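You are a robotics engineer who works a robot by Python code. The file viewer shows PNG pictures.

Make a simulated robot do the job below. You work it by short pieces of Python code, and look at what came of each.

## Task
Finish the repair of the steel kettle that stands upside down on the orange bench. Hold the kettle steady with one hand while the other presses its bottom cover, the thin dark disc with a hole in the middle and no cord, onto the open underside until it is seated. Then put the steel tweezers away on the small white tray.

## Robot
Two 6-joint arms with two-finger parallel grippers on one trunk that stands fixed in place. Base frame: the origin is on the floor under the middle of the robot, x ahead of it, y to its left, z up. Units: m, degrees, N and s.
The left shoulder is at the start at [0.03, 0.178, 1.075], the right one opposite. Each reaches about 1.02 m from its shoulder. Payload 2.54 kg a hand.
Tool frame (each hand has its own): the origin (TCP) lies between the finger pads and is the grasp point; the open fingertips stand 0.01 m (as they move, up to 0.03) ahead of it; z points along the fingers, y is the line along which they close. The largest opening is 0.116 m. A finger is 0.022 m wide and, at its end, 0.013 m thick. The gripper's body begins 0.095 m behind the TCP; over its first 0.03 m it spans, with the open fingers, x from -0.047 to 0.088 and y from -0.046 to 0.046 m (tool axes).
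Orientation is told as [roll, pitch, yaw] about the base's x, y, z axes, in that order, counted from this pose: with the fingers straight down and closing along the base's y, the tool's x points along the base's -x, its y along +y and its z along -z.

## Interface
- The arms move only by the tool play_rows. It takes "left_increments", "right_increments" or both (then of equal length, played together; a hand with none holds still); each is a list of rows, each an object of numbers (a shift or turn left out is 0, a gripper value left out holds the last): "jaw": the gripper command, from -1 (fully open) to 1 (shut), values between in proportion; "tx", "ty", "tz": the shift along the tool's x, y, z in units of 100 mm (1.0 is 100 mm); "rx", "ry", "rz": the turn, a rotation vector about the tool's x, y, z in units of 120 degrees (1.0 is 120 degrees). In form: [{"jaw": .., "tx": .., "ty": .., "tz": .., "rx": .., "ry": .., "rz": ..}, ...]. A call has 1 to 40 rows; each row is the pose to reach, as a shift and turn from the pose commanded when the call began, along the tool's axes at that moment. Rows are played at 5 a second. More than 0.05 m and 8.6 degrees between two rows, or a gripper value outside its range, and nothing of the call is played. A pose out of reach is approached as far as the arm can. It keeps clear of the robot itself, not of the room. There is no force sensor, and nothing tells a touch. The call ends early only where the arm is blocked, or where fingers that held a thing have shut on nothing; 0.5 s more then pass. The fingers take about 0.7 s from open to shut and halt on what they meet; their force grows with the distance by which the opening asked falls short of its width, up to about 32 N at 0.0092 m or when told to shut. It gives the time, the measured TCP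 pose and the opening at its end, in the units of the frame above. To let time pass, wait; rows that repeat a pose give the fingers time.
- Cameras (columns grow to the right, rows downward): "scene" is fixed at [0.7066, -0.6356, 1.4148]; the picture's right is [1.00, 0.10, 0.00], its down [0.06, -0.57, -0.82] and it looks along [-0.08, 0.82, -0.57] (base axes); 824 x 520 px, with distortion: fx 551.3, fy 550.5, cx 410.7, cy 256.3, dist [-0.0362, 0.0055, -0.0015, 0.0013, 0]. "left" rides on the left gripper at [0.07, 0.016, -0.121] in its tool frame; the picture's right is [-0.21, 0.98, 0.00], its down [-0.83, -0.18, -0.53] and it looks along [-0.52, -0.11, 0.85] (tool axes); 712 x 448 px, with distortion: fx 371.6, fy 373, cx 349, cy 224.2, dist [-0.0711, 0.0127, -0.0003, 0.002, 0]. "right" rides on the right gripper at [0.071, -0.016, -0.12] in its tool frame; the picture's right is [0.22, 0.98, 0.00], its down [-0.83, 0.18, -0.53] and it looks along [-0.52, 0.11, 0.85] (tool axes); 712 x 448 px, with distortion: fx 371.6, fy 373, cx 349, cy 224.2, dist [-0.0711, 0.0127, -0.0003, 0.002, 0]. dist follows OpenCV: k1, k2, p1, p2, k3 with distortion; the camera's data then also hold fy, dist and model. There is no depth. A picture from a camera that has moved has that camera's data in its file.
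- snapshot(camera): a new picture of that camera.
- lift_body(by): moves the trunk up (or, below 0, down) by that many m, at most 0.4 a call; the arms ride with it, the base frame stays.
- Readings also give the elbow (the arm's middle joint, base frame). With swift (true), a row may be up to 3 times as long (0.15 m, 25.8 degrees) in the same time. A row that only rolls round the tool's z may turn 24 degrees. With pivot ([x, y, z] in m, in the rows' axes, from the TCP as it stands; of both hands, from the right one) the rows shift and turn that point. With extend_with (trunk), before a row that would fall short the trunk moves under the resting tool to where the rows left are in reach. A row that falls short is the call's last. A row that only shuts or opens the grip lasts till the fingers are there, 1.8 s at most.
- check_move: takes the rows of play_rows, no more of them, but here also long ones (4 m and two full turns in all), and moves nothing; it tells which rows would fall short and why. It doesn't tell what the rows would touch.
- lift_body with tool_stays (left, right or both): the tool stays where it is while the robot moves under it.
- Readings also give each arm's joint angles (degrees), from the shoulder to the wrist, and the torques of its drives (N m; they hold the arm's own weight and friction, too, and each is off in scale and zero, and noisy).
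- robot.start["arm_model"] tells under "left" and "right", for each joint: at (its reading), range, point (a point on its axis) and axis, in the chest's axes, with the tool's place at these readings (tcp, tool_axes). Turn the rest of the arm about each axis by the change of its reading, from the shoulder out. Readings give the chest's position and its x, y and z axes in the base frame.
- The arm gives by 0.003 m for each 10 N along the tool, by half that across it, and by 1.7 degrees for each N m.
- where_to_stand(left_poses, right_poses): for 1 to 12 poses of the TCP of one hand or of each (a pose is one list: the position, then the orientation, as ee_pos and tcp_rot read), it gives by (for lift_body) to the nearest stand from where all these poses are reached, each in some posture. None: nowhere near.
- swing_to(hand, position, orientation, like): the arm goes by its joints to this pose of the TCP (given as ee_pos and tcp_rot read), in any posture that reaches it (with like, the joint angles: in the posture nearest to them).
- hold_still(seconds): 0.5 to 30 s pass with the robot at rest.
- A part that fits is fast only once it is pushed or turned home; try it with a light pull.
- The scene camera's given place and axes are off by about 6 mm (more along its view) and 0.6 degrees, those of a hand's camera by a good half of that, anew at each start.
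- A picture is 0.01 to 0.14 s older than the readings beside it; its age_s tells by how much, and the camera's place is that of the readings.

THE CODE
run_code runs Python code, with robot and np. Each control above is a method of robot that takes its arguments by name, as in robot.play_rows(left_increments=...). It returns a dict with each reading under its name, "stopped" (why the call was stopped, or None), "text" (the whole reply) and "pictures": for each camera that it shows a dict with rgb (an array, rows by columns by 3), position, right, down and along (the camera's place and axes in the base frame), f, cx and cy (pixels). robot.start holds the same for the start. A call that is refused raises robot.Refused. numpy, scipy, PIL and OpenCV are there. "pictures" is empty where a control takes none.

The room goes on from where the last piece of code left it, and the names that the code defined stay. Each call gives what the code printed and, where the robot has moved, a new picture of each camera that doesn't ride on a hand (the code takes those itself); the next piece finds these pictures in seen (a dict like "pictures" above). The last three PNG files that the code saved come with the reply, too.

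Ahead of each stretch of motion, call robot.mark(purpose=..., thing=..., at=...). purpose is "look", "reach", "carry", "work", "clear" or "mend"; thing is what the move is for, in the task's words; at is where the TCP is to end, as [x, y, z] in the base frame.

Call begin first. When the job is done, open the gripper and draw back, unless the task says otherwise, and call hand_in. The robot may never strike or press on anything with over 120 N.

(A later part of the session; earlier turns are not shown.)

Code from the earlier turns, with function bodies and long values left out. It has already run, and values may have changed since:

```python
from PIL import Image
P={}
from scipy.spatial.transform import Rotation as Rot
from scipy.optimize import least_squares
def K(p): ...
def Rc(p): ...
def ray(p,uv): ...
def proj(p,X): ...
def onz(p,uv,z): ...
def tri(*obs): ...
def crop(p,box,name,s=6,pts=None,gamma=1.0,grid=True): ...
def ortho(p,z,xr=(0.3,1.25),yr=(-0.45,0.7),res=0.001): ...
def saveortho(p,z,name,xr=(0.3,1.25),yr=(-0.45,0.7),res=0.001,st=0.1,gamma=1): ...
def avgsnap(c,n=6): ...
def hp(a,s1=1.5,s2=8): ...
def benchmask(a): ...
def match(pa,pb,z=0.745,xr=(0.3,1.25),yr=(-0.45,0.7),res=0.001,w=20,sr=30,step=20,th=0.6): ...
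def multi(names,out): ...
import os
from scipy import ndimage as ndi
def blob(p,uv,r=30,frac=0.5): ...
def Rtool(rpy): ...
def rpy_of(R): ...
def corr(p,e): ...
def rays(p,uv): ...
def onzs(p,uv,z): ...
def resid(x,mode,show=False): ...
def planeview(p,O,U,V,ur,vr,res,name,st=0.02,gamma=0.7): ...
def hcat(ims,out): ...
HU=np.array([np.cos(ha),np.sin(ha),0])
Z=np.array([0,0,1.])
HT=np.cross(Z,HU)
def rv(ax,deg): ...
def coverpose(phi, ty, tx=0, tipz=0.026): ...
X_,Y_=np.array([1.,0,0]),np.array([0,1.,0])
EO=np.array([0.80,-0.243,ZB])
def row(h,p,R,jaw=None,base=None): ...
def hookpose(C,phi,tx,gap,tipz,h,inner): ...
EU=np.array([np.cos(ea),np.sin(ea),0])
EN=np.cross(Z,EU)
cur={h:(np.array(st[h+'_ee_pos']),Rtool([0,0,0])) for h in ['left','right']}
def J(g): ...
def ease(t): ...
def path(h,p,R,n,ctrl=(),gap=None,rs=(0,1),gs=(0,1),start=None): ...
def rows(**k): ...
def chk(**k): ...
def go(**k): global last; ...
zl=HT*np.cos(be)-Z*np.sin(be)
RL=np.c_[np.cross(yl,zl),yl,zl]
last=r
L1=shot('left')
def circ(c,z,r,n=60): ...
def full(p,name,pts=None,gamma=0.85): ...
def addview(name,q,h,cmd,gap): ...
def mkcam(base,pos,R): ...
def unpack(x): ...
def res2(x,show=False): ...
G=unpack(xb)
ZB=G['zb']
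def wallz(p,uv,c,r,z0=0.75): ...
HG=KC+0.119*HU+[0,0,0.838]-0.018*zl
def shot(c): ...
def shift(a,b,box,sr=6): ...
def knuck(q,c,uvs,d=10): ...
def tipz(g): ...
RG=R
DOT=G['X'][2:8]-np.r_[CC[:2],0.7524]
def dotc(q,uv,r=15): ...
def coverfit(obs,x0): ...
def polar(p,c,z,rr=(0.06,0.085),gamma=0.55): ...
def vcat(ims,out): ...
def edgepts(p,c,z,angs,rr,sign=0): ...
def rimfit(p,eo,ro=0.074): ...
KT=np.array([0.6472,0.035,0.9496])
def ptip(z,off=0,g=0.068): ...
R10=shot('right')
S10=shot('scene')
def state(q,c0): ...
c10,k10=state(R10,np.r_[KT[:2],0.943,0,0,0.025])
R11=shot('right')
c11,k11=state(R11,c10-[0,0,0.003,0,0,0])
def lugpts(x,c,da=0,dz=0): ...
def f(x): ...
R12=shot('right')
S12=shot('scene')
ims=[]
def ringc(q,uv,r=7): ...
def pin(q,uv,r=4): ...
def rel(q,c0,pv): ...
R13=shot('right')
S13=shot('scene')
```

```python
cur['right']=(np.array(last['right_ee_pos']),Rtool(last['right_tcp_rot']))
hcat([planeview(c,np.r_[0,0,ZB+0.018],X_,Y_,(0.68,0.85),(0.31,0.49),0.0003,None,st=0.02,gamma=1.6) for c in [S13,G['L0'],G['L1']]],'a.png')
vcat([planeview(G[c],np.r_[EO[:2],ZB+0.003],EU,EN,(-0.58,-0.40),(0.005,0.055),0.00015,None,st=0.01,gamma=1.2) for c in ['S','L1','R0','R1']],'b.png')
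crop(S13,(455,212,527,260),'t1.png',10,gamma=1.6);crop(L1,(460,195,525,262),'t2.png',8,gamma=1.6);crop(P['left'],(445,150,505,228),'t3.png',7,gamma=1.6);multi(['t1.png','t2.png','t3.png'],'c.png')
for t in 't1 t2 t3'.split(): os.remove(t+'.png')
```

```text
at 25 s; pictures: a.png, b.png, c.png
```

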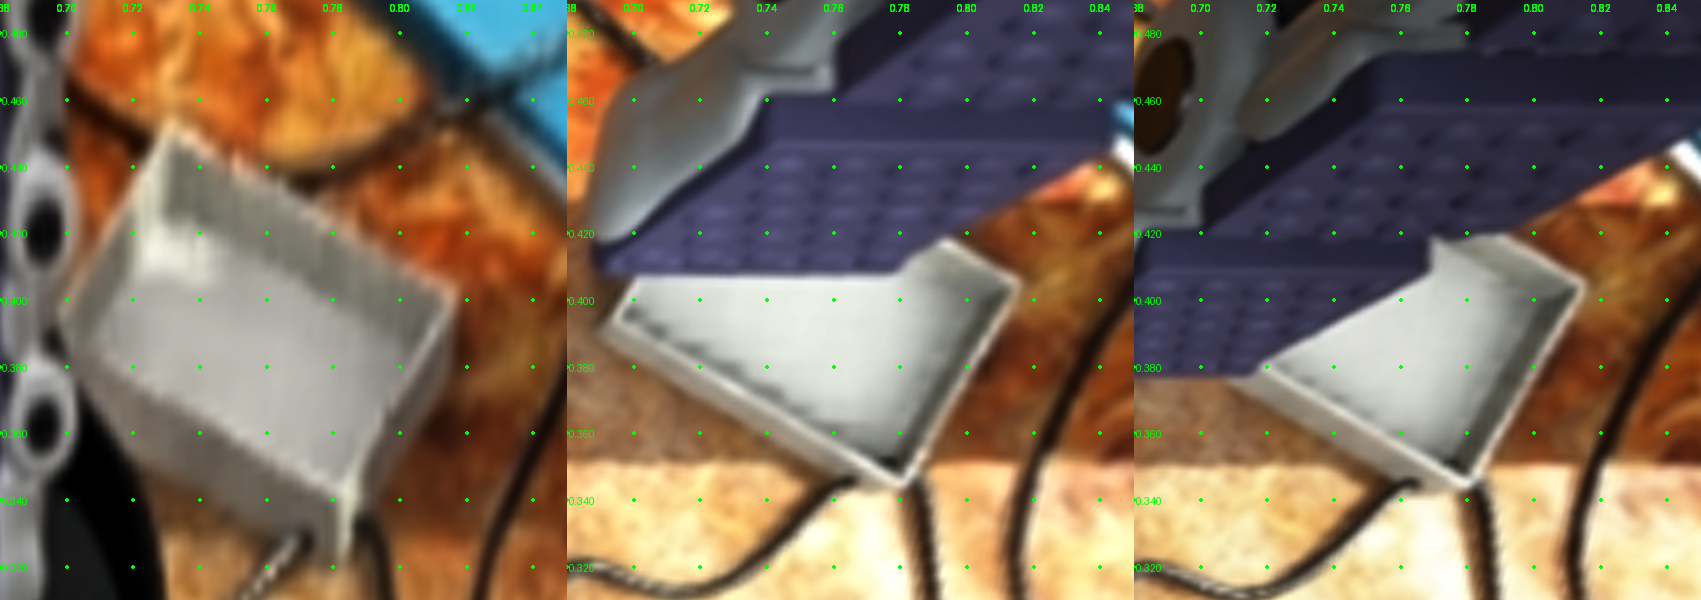

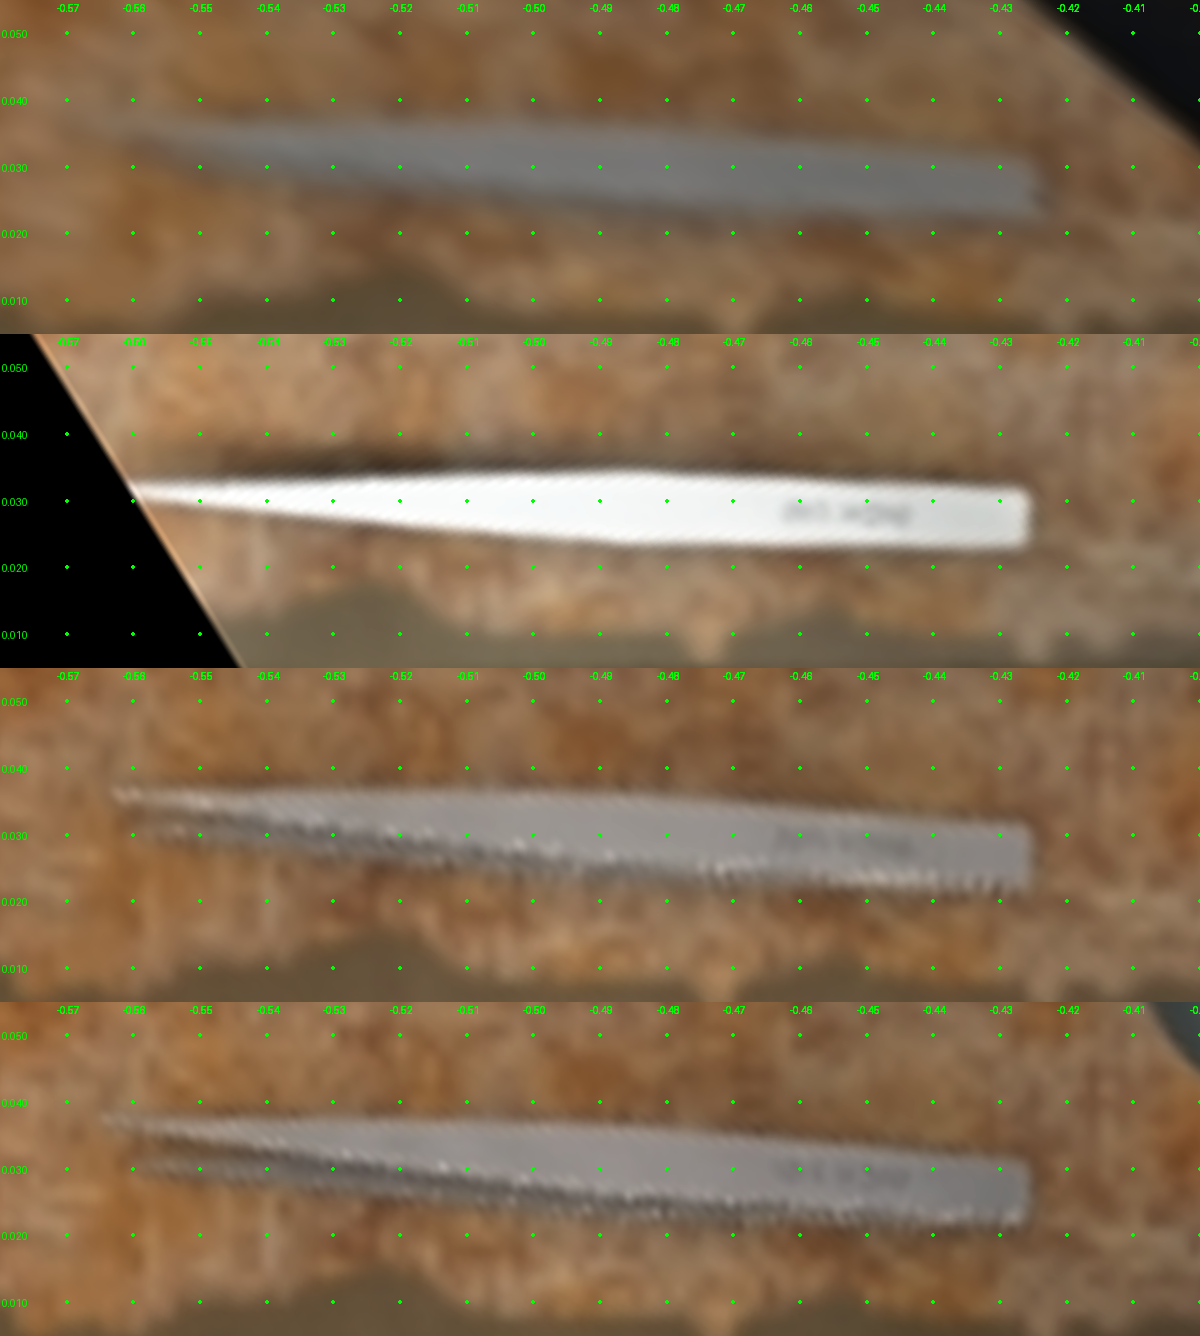

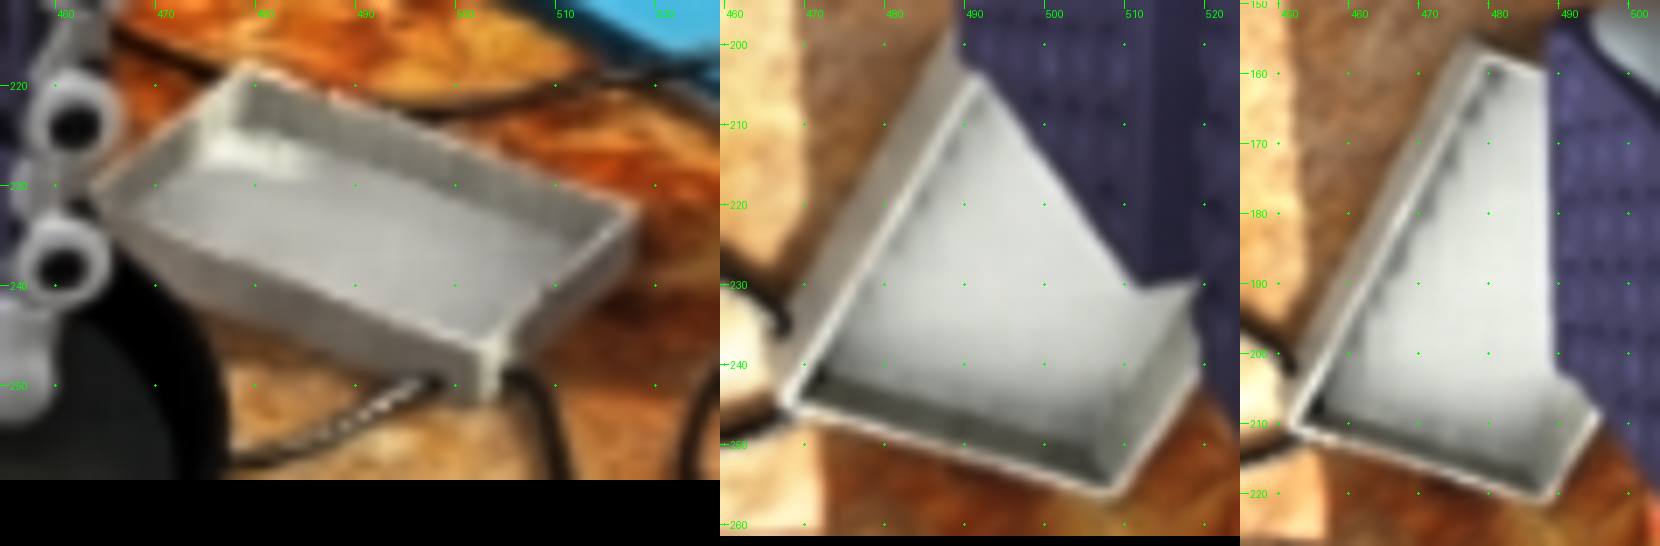

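```python
print(tri((S13,(503.5,246.3)),(G['L1'],(467.5,245)),(G['L0'],(452,211))),tri((S13,(518.3,232.5)),(G['L1'],(509,256.5)),(G['L0'],(489,221))),tri((S13,(462.5,232)),(G['L0'],(478,157))))
robot.mark(purpose='clear',thing='steel kettle',at=[float(v) for v in HG-0.06*zl])
go(left=[(HG,RL,0.042)])
S14=shot('scene');print(shift(S13,S14,(435,335,465,365)),shift(S13,S14,(420,250,433,258),3))
ta=np.radians(-46.5);TU=np.array([np.cos(ta),np.sin(ta),0]);RT=Rtool([0,0,-46.5])
TW=np.r_[EO[:2],0]-0.4825*EU+0.029*EN;pt=TW+[0,0,ZB+0.0335+0.03]
A=path('left',pt,RT,16,ctrl=[HG-0.11*zl,pt+[-0.01,-0.02,0.08]],gap=0.03,rs=(0.2,0.95),gs=(0.5,0.7))
pr_=np.array([0.52,-0.13,1.06])
B=path('right',pr_,cur['right'][1],12,ctrl=[cur['right'][0]+[0,0,0.09]]);B+=[B[-1]]*4
chk(left=A,right=B)
def hull(g):
    o=[[x,y,z] for x in(-.012,.012) for y in(-g/2-.022,g/2+.022) for z in(-.04,0.01)]+[[x,y,.034] for x in(-.011,.011) for y in(-g/2-.013,g/2+.013)]+[[x,y,z] for x in(-.047,.1) for y in(-.046,.046) for z in(-.095,-.16)]+[[x,y,-.245] for x in(-.06,.06) for y in(-.06,.06)]
    return np.array(o)
for (p,R,g),(b,_,_) in zip(A,B):
    W=hull(g)@R.T+p;W2=W[W[:,2]<0.97];t=p+R[:,2]*.034-KT
    print(p.round(3),'kettle',round(np.linalg.norm(W2[:,:2]-KT[:2],axis=1).min(),3),'tip r,t',round(t@HU,3),round(t@HT,3),'low',W[:,2].min().round(3),b.round(3))
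```

```text
(array([0.7834, 0.3455, 0.7594]), [0.0008, 0.0009, 0.0001]) (array([0.8178, 0.4068, 0.7586]), [0.0003, 0.0006, 0.0006]) (array([0.6949, 0.3928, 0.7589]), [0.0006, 0.0006])
t 25.7 stopped None chest [0.0029, 0.0006, 0.9735]
left [0.5642, -0.0522, 0.8482] [2.5, -58.0, -37.9] gap 0.0422 err mm [-1.8 -0.4  0.7] deg [ 1.06 -0.79  0.02] 
   q [-17.1, 27.8, 0.0, 159.8, 26.2, 36.0, -33.0] tq [1.52, -15.22, 0.24, -6.34, 0.73, -1.4, -0.29]
right [0.6488, 0.0354, 0.983] [0.0, 0.1, -77.7] gap 0.0682 err mm [0.5 0.2 0.2] deg [0. 0. 0.] 
   q [-19.1, 39.5, 0.0, 93.1, 0.1, 89.9, 96.8] tq [-0.51, -28.33, -1.75, -12.73, 0.2, 0.34, 0.2]
(np.float32(-0.0), np.float32(0.0), 1.0) (np.float32(-0.1), np.float32(0.04), 0.99)
every row is in reach
[ 0.564 -0.05   0.849] kettle 0.075 tip r,t 0.118 0.011 low 0.815 [0.648 0.035 0.988]
[ 0.559 -0.046  0.853] kettle 0.075 tip r,t 0.118 0.005 low 0.818 [0.647 0.033 1.001]
[ 0.551 -0.04   0.859] kettle 0.076 tip r,t 0.117 -0.006 low 0.824 [0.641 0.026 1.019]
[ 0.541 -0.03   0.865] kettle 0.079 tip r,t 0.115 -0.02 low 0.833 [0.63  0.012 1.036]
[ 0.529 -0.018  0.872] kettle 0.084 tip r,t 0.112 -0.037 low 0.843 [ 0.614 -0.009  1.048]
[ 0.517 -0.002  0.878] kettle 0.088 tip r,t 0.106 -0.058 low 0.847 [ 0.596 -0.033  1.056]
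[0.506 0.016 0.881] kettle 0.096 tip r,t 0.099 -0.08 low 0.849 [ 0.577 -0.057  1.06 ]
[0.495 0.036 0.881] kettle 0.108 tip r,t 0.089 -0.103 low 0.847 [ 0.559 -0.079  1.061]
[0.487 0.057 0.877] kettle 0.122 tip r,t 0.077 -0.125 low 0.841 [ 0.544 -0.099  1.062]
[0.482 0.076 0.868] kettle 0.136 tip r,t 0.065 -0.145 low 0.832 [ 0.531 -0.116  1.061]
[0.479 0.092 0.856] kettle 0.146 tip r,t 0.053 -0.161 low 0.819 [ 0.523 -0.126  1.06 ]
[0.478 0.104 0.842] kettle 0.142 tip r,t 0.044 -0.172 low 0.806 [ 0.52 -0.13  1.06]
[0.478 0.112 0.828] kettle 0.137 tip r,t 0.037 -0.179 low 0.793 [ 0.52 -0.13  1.06]
[0.479 0.116 0.817] kettle 0.132 tip r,t 0.033 -0.183 low 0.783 [ 0.52 -0.13  1.06]
[0.48  0.119 0.81 ] kettle 0.13 tip r,t 0.03 -0.185 low 0.776 [ 0.52 -0.13  1.06]
[0.48  0.119 0.808] kettle 0.13 tip r,t 0.03 -0.185 low 0.774 [ 0.52 -0.13  1.06]
at 26 s; pictures: scene
```

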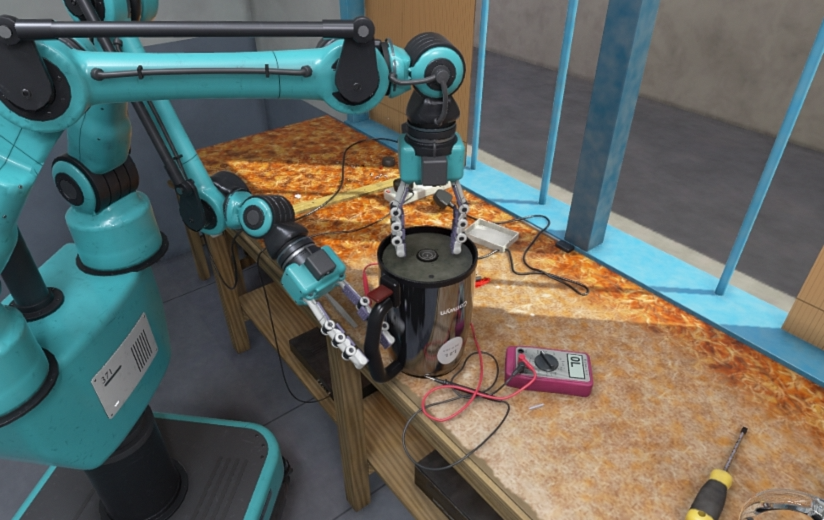

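```python
cur['left']=(np.array(last['left_ee_pos']),Rtool(last['left_tcp_rot']))
A=path('left',pt,RT,16,ctrl=[cur['left'][0]-0.11*zl+0.012*HU,pt+[-0.015,-0.025,0.08]],gap=0.03,rs=(0.2,0.95),gs=(0.5,0.68))
robot.mark(purpose='reach',thing='steel tweezers',at=[float(v) for v in TW+[0,0,ZB+0.034]])
go(left=A,right=B)
L15=shot('left');S15=shot('scene')
print(shift(S13,S15,(435,335,465,365)))
full(L15,'a.png',[TW+s*TU+[0,0,ZB+0.004] for s in np.arange(-0.078,0.06,0.015)]);crop(S15,(285,200,405,350),'c.png',6,gamma=0.8)
vcat([planeview(c,TW+[0,0,ZB+0.004],TU,np.cross(Z,TU),(-0.09,0.07),(-0.035,0.035),0.00015,None,st=0.01,gamma=1.2) for c in [L15,G['L1']]],'b.png')
```

```text
t 29.5 stopped None chest [0.0024, 0.0004, 0.9735]
left [0.48, 0.1197, 0.8095] [-0.2, 0.1, -46.4] gap 0.0302 err mm [0.  0.5 1.9] deg [-0.07  0.21  0.1 ] 
   q [-7.4, 22.6, 0.0, 138.7, 0.0, 89.9, -39.0] tq [0.25, -15.08, -0.59, -7.78, 0.14, 0.08, -0.27]
right [0.5184, -0.1297, 1.0584] [0.0, 0.1, -77.7] gap 0.0682 err mm [-1.6  0.3 -1.6] deg [0. 0. 0.] 
   q [-5.6, 10.1, 0.0, 92.9, 0.1, 90.0, 83.4] tq [-0.62, -17.41, -1.64, -12.89, 0.2, 0.39, 0.19]
(np.float32(-0.01), np.float32(0.01), 1.0)
at 29 s; pictures: scene, a.png, c.png, b.png
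```

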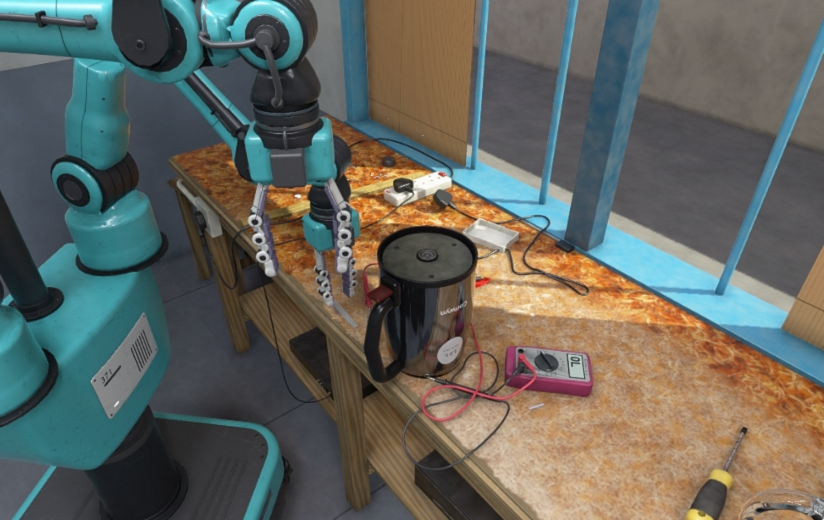

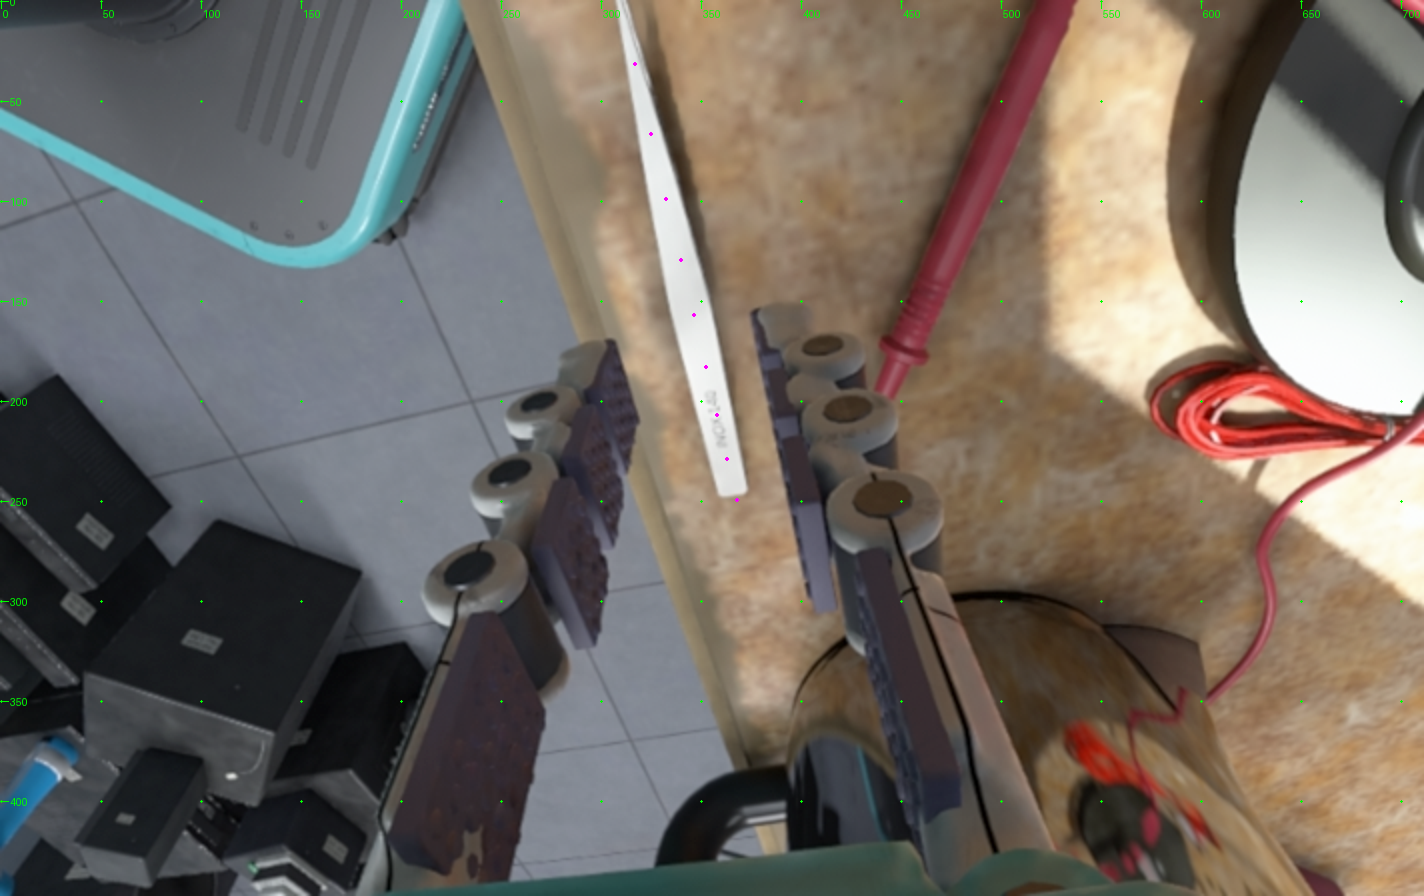

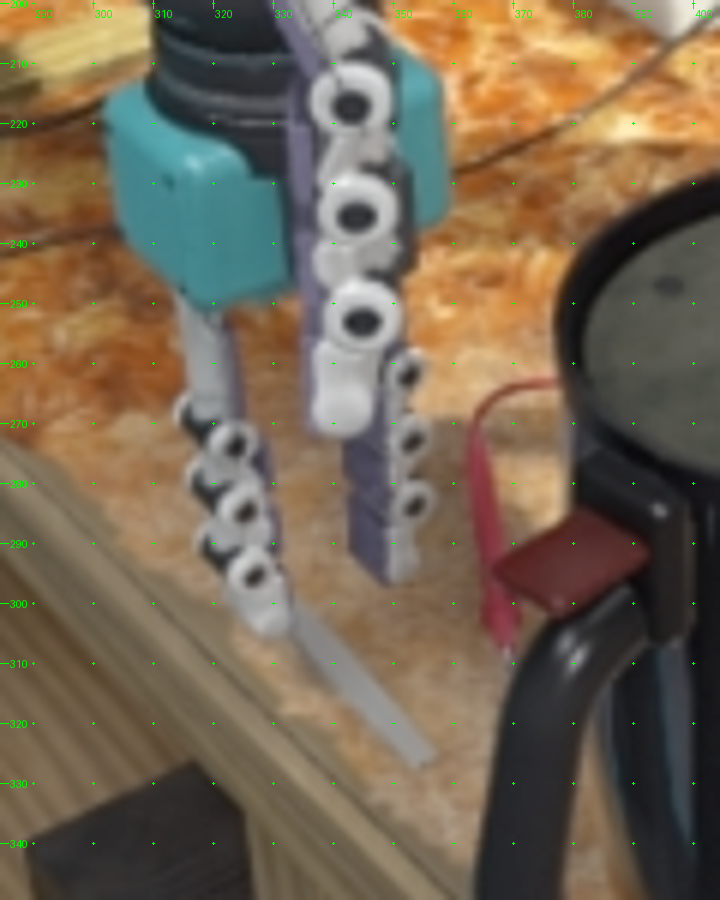

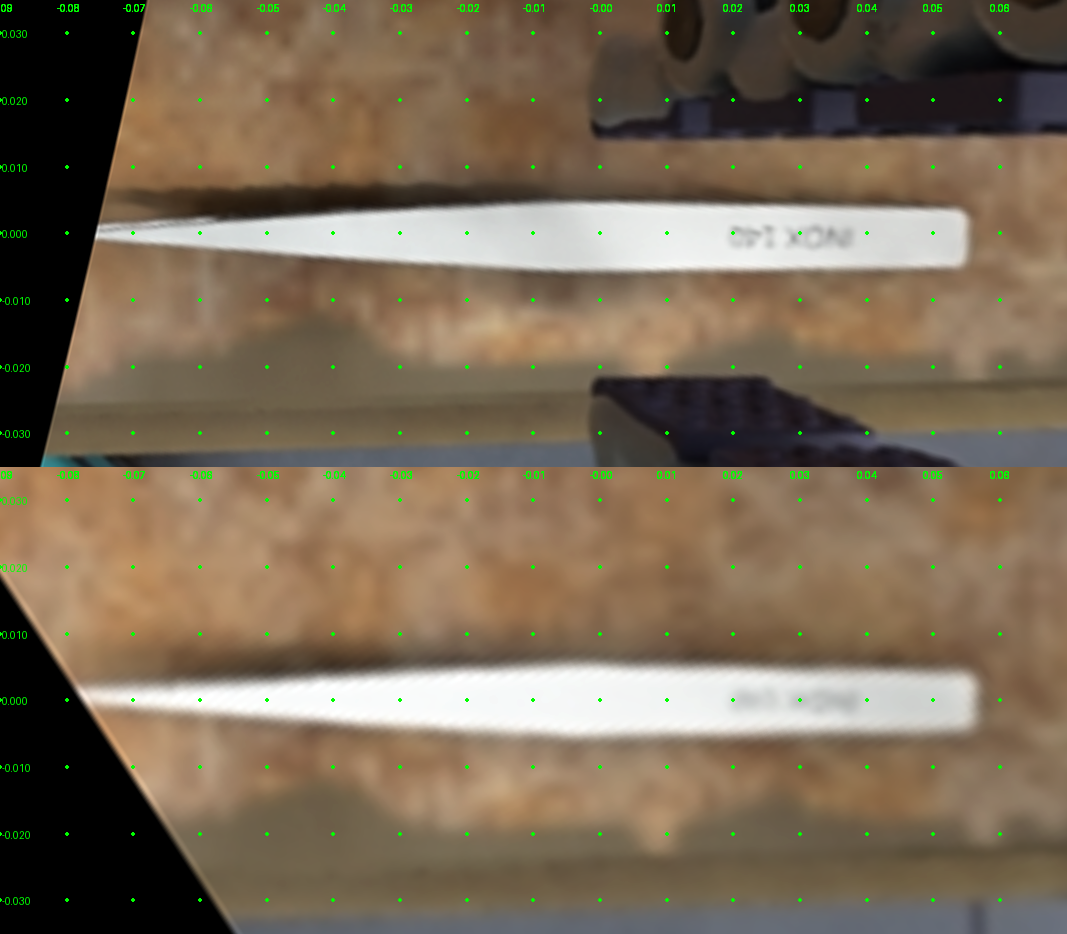

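```python
def refine(q,ref,xr,yr):
    m=match(ref,q,z=ZB,xr=xr,yr=yr,res=0.0007,w=16,sr=10,step=10,th=0.75)
    X=np.array([[o[2],o[3],ZB] for o in m]);uv=np.array([o[1] for o in m])
    f=lambda x:(proj(mkcam(q,q['position']+x,Rc(q)),X)-uv).ravel()
    s=least_squares(f,np.zeros(3),loss='soft_l1',x_scale=.01);print(len(m),'matches, shift',s.x.round(4),'res',np.median(abs(s.fun)).round(2),'tcp-cmd',(q['T'][0]+s.x-q['cmd']).round(4));return s.x
refine(L15,G['L1'],(0.38,0.66),(0.0,0.3));refine(L15,G['R1'],(0.38,0.66),(0.0,0.3))
TC=np.array([0.7563,0.3998,0]);aa=np.radians(-28.8);TA=np.array([np.cos(aa),np.sin(aa),0]);TB=np.cross(Z,TA)
def place(ang=31,tilt=7.0,heel=(0.041,-0.0245),zh=0.7475):
    R=Rtool([0,0,-28.8-ang]);R=R@rv([0,1,0],tilt)
    h=TC+heel[0]*TA+heel[1]*TB+[0,0,zh]
    return h-R@np.array([-0.056,0,0.0332]),R
pp,RP=place();print(pp,rpy_of(RP),'tips',pp+RP@[0.082,0,0.0332],'wrist',pp-0.245*RP[:,2])
chk(left=[(pp+[0,0,0.04],RP,0.03),(pp,RP,0.03)])
print('post',onz(S15,(590,250),0.765),onz(S15,(564,238),0.765),'bar',onz(S15,(543,204),0.765))
```

```text
113 matches, shift [ 0.0006 -0.0001  0.0004] res 0.15 tcp-cmd [-0.0001  0.0005  0.0013]
54 matches, shift [0.0005 0.     0.0007] res 0.2 tcp-cmd [-0.0003  0.0006  0.0016]
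[0.75450171 0.4031203  0.78727722] [ -0.    7.  -59.8] tips [0.71152628 0.47695949 0.76431797] wrist [0.76952087 0.3773148  1.03045102]
every row is in reach
post [0.96244941 0.34539563 0.765     ] [0.91334203 0.38559353 0.765     ] bar [0.87978955 0.52969549 0.765     ]
at 29 s; pictures: scene
```

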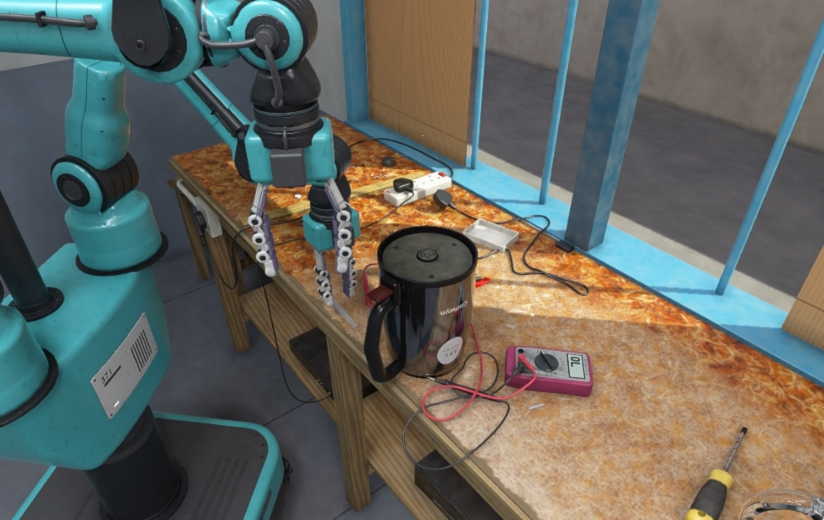

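```python
pgT=TW+[0,-0.0005,0.7760]
A=path('left',pgT,RT,5,gap=0.022,gs=(0.6,1.0))+[(pgT,RT,0.013),(pgT,RT,0.0)]
go(left=A)
L16=shot('left');S16=shot('scene')
refine(L16,G['L1'],(0.38,0.66),(0.0,0.3))
full(L16,'a.png');crop(S16,(285,240,405,350),'c.png',7,gamma=0.8)
```

```text
t 31.7 stopped None chest [0.0021, 0.0003, 0.9735]
left [0.4801, 0.1184, 0.7783] [-0.1, 0.1, -46.4] gap 0.0101 err mm [ 0.1 -0.3  2.3] deg [0.   0.14 0.1 ] 
   q [-7.7, 27.0, 0.0, 144.1, -0.1, 90.0, -38.8] tq [-0.17, -15.28, -0.12, -6.12, 0.31, 0.01, -0.26]
right [0.5184, -0.1298, 1.0584] [0.0, 0.1, -77.7] gap 0.0682 err mm [-1.6  0.2 -1.6] deg [0. 0. 0.] 
   q [-5.6, 10.2, 0.0, 92.9, 0.1, 90.0, 83.4] tq [-0.62, -18.06, -1.8, -13.17, 0.2, 0.36, 0.17]
119 matches, shift [ 0.0001 -0.0003  0.0011] res 0.19 tcp-cmd [ 0.0002 -0.0006  0.0025]
at 32 s; pictures: scene, a.png, c.png
```

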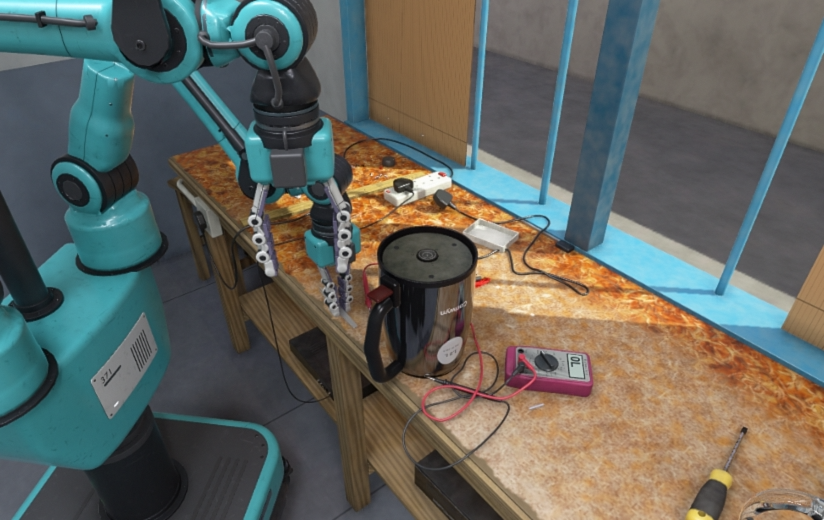

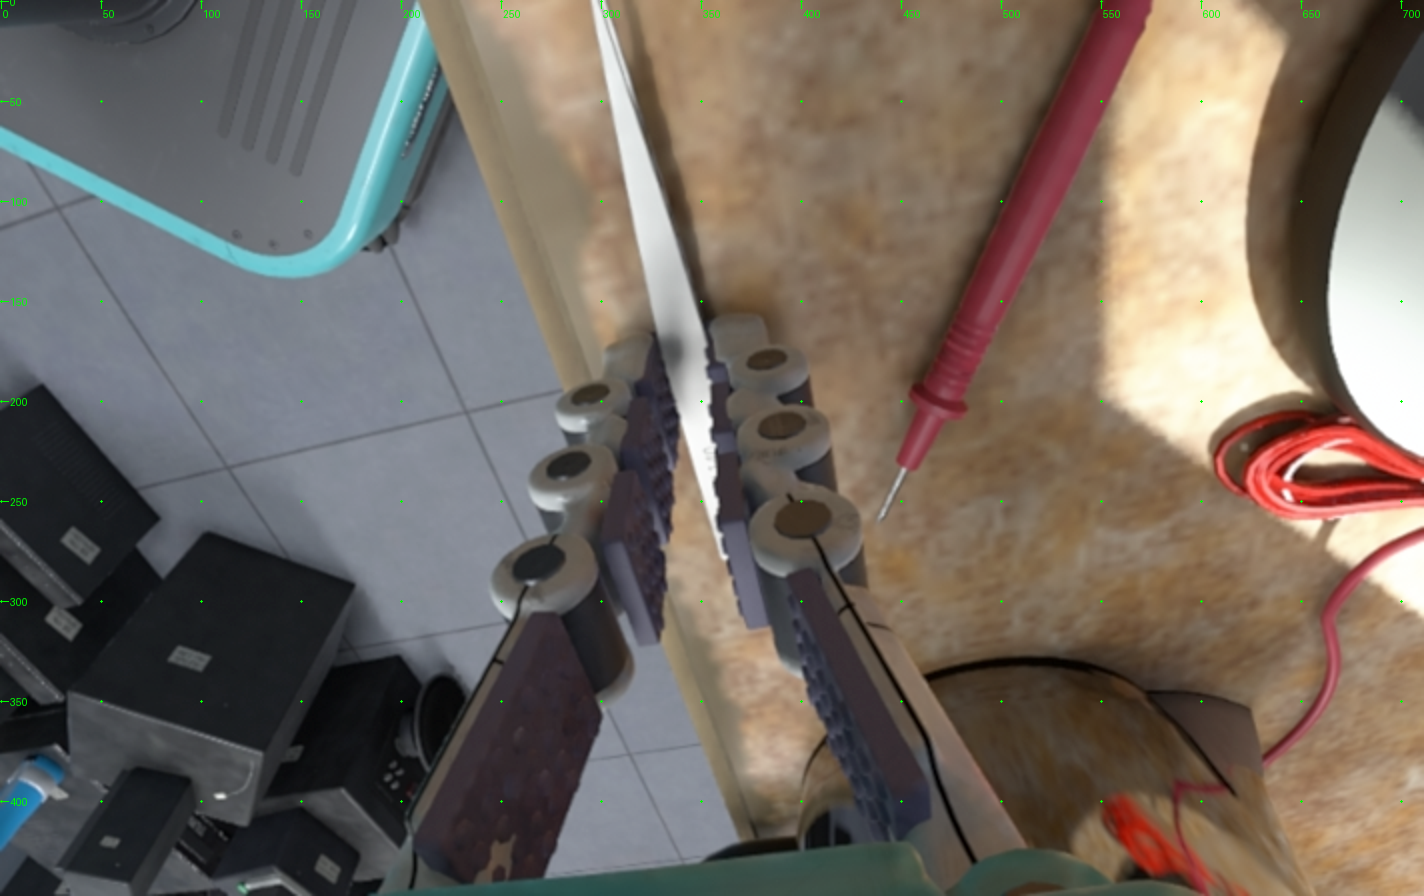

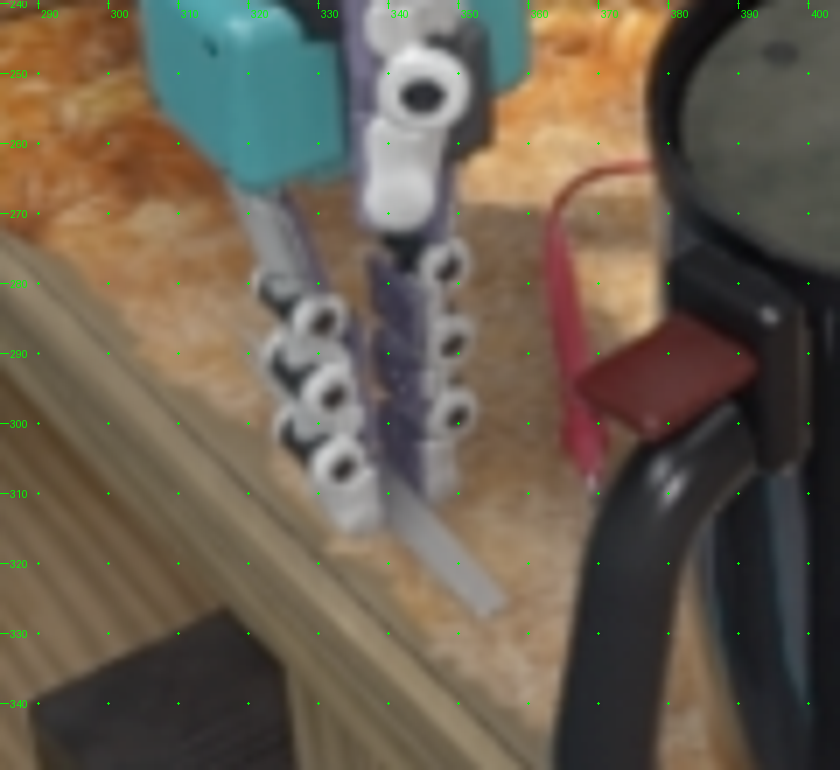

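```python
def place(ang=31,tilt=7.0,heel=(0.041,-0.0245),zh=0.7465):
    R=Rtool([0,0,-28.8-ang]);R=R@rv([0,1,0],tilt)
    h=TC+heel[0]*TA+heel[1]*TB+[0,0,zh]
    return h-R@np.array([-0.056,0,0.0344]),R
pp,RP=place();pu=pp+[0,0,0.028]
A=path('left',pu,RP,17,ctrl=[pgT+[-0.005,0.01,0.14],pu+[-0.03,-0.01,0.10]],rs=(0.2,0.9))
print([a.round(3).tolist() for a,_,_ in A])
t=robot.check_move(**rows(left=A))['text'];print(t)
if 'every row' in t:
    robot.mark(purpose='carry',thing='steel tweezers',at=[float(v) for v in pp])
    go(left=A)
    L17=shot('left');S17=shot('scene')
    full(L17,'a.png',[TC+a*0.05*TA+b*0.035*TB+[0,0,.759] for a in(-1,1) for b in(-1,1)],1.2);crop(S17,(440,160,560,270),'c.png',7)
```

```text
[[0.48, 0.119, 0.781], [0.481, 0.122, 0.794], [0.485, 0.128, 0.813], [0.496, 0.142, 0.833], [0.513, 0.162, 0.852], [0.535, 0.186, 0.867], [0.56, 0.214, 0.877], [0.588, 0.243, 0.884], [0.616, 0.273, 0.886], [0.644, 0.302, 0.885], [0.672, 0.33, 0.88], [0.697, 0.354, 0.872], [0.719, 0.375, 0.86], [0.736, 0.39, 0.846], [0.748, 0.399, 0.831], [0.753, 0.402, 0.82], [0.755, 0.403, 0.815]]
every row is in reach
t 36.5 stopped None chest [0.0034, 0.0012, 0.9739]
left [0.7542, 0.403, 0.8171] [0.2, 6.8, -59.9] gap 0.0101 err mm [-0.4  0.   1.6] deg [-0.07 -0.27 -0.12] 
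   q [15.1, 71.1, 0.0, 94.4, -6.7, 91.5, -75.0] tq [0.67, -30.54, -0.45, -11.34, -0.08, -0.06, -0.16]
right [0.5177, -0.1283, 1.0594] [0.0, 0.1, -77.7] gap 0.0682 err mm [-2.3  1.7 -0.6] deg [0. 0. 0.] 
   q [-5.6, 9.9, 0.0, 92.8, 0.1, 89.9, 83.4] tq [-0.48, -17.65, -1.76, -12.97, 0.19, 0.39, 0.16]
at 36 s; pictures: scene, a.png, c.png
```

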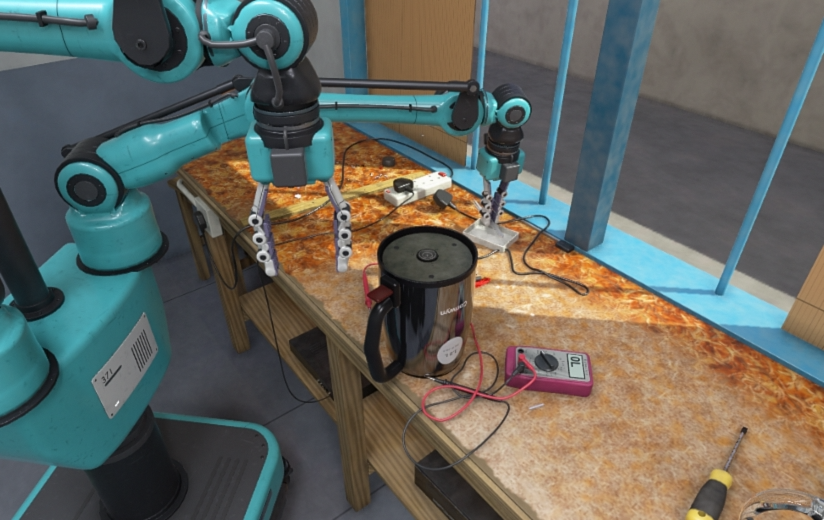

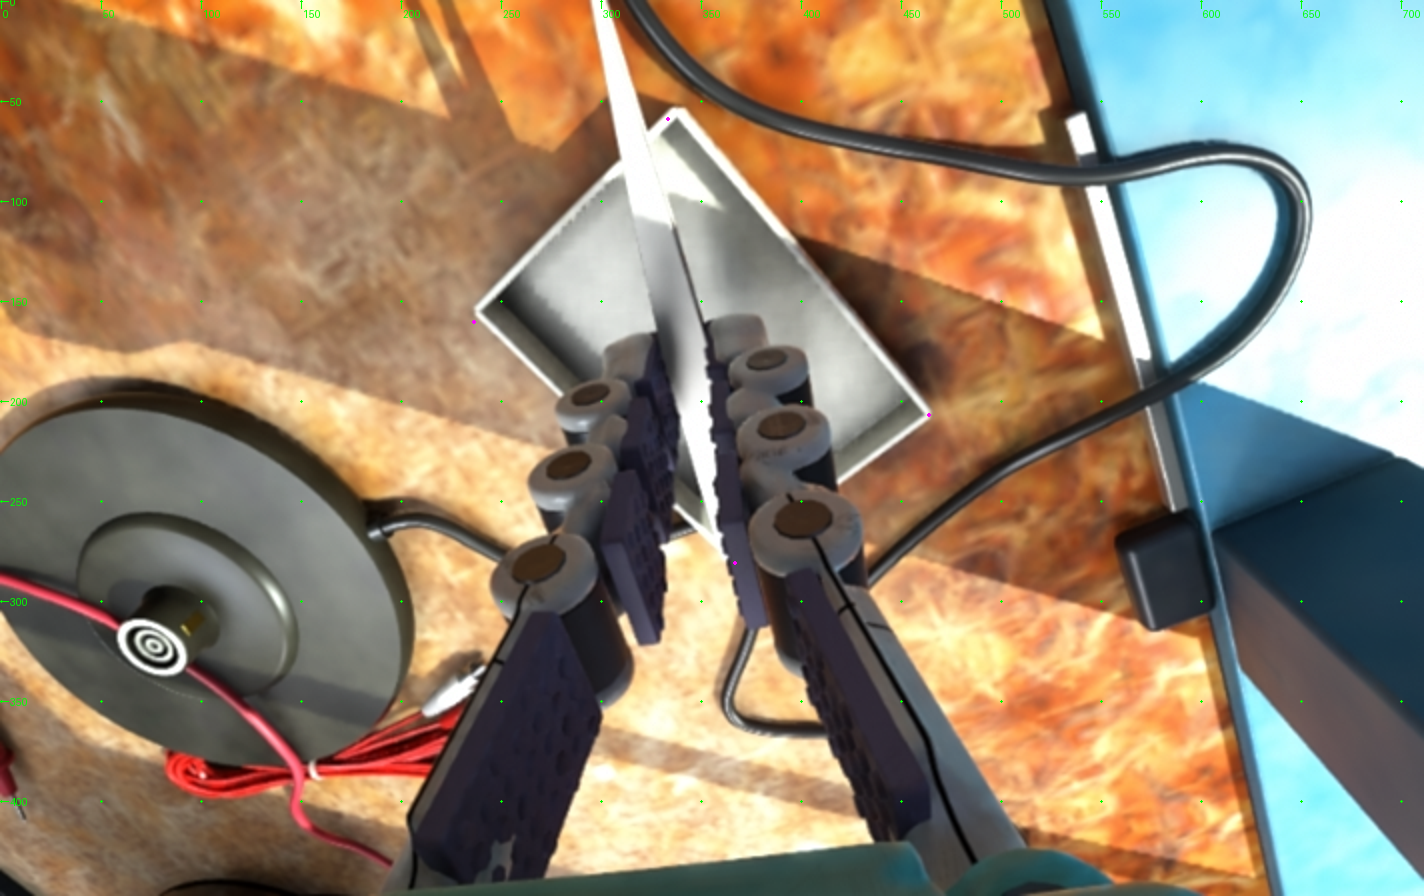

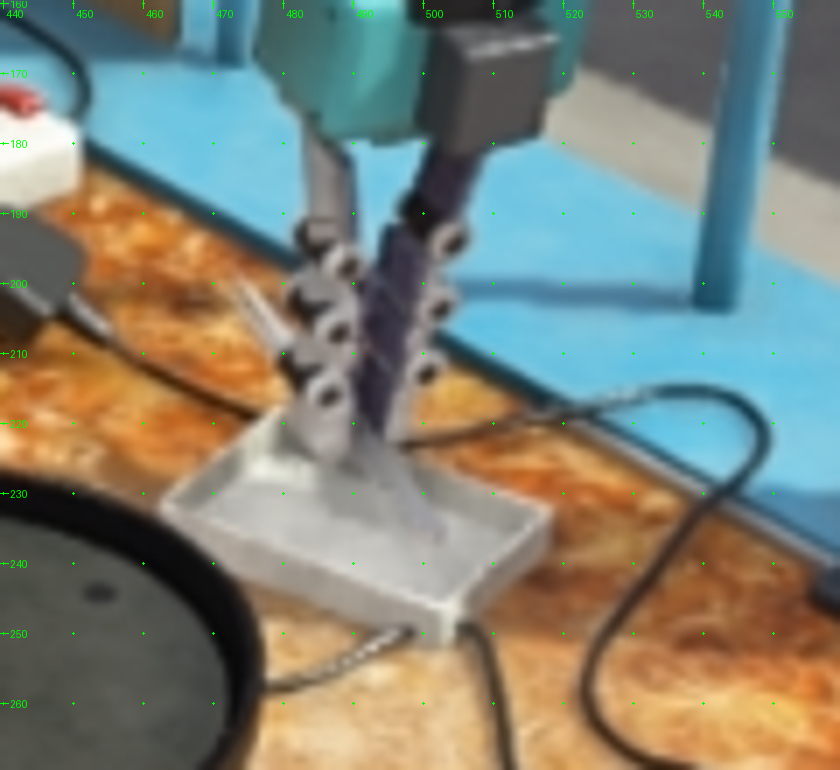

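```python
cs=[tri((L17,a),(S13,b)) for a,b in [((237,155.5),(462.5,232)),((339.5,52.5),(479,217.6)),((464,207),(518.3,232.5))]];print(cs)
zr=np.mean([c[0][2] for c in cs])
c3=[onz(L17,a,zr) for a in [(237,155.5),(339.5,52.5),(464,207)]]
TC=(c3[0]+c3[2])/2*[1,1,0];TA=(c3[2]-c3[1]);print('size',np.linalg.norm(TA),np.linalg.norm(c3[1]-c3[0]));TA/=np.linalg.norm(TA);TB=np.cross(Z,TA);print(TC,np.degrees(np.arctan2(TA[1],TA[0])),zr)
hcat([planeview(L17,TC+[0,0,z],TA,TB,(-0.07,0.07),(-0.05,0.05),0.0002,None,st=0.01,gamma=1.3) for z in (zr,ZB+0.002)],'a.png')
p_,R__=L17['T'];print('tcp-cmd',p_-L17['cmd'])
for n,v in [('heel',[-.056,0,.0344]),('tip',[.084,0,.0344]),('f1',[.011,.022,.0335]),('f2',[-.011,-.022,.0335])]:
    w=p_+R__@v-TC;print(n,round(w@TA,4),round(w@TB,4),round(w[2],4))
```

```text
[(array([0.6952, 0.3955, 0.7577]), [0.0002, 0.0002]), (array([0.7308, 0.458 , 0.7597]), [0.0004, 0.0004]), (array([0.8173, 0.4062, 0.7586]), [0.0002, 0.0002])]
size 0.10030003880724288 0.07175691656648317
[0.75612159 0.40101244 0.        ] -31.043019606881074 0.7586666666666667
tcp-cmd [-0.0012828   0.0003911   0.00028612]
heel 0.0415 -0.0242 0.7749
tip -0.0802 0.0429 0.7916
f1 -0.006 0.0271 0.7839
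f2 -0.0081 -0.022 0.7811
at 36 s; pictures: a.png
```

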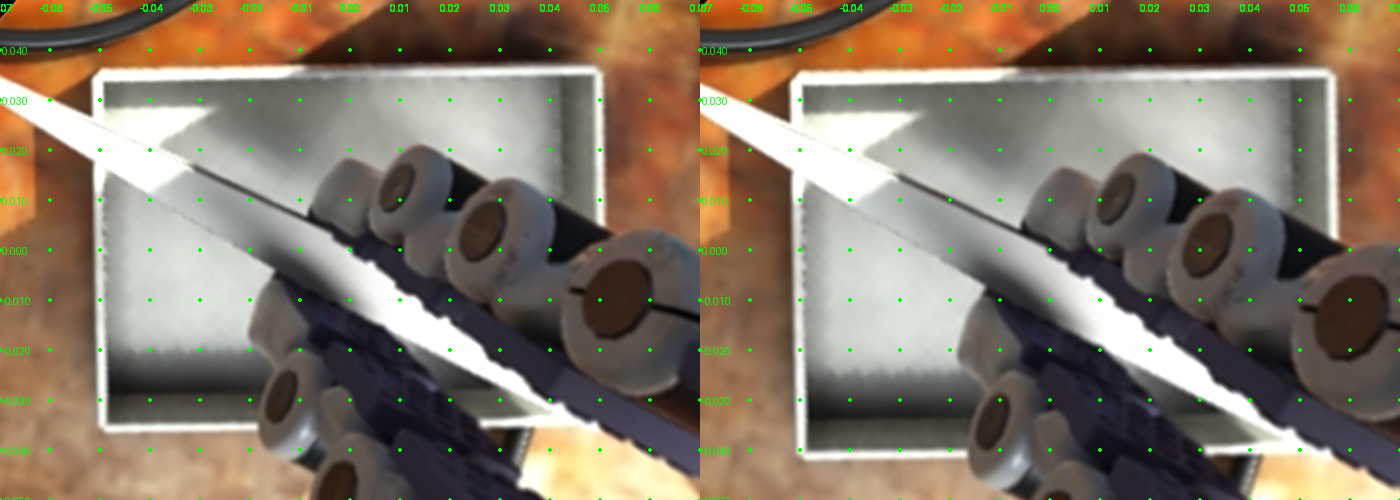

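```python
pp2=pp+[0,-0.0005,-0.0012]
go(left=path('left',pp2,RP,6))
L18=shot('left');S18=shot('scene')
robot.mark(purpose='clear',thing='steel tweezers',at=[float(v) for v in pp2+[0,0,0.05]])
go(left=[(pp2,RP,0.019)])
L19=shot('left');S19=shot('scene')
full(L18,'a.png',None,1.3);full(L19,'b.png',None,1.3);crop(S19,(440,160,560,270),'c.png',7)
```

```text
t 38.0 stopped None chest [0.0034, 0.0012, 0.9739]
left [0.755, 0.4019, 0.7883] [0.2, 6.9, -59.9] gap 0.0101 err mm [ 0.4 -0.6  2. ] deg [ 0.01 -0.22 -0.12] 
   q [15.0, 73.0, 0.0, 97.5, -6.7, 91.5, -74.9] tq [0.95, -28.84, 0.24, -11.11, -0.12, 0.14, -0.28]
right [0.5177, -0.1282, 1.0594] [0.0, 0.1, -77.7] gap 0.0682 err mm [-2.3  1.8 -0.6] deg [0. 0. 0.] 
   q [-5.6, 9.9, 0.0, 92.8, 0.1, 89.9, 83.4] tq [-0.48, -17.39, -1.67, -13.01, 0.16, 0.4, 0.2]
t 38.5 stopped None chest [0.0035, 0.0013, 0.9738]
left [0.7558, 0.4003, 0.7867] [0.1, 6.9, -59.9] gap 0.0186 err mm [ 1.2 -2.2  0.4] deg [-0.04 -0.14 -0.11] 
   q [14.9, 73.3, 0.0, 97.5, -6.8, 91.6, -74.9] tq [1.26, -30.09, -0.13, -11.08, 0.05, 0.01, -0.29]
right [0.5178, -0.1282, 1.0593] [0.0, 0.1, -77.7] gap 0.0682 err mm [-2.2  1.8 -0.7] deg [0. 0. 0.] 
   q [-5.6, 9.9, 0.0, 92.8, 0.1, 89.9, 83.4] tq [-0.6, -17.31, -1.62, -12.99, 0.19, 0.37, 0.2]
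at 39 s; pictures: scene, a.png, b.png, c.png
```

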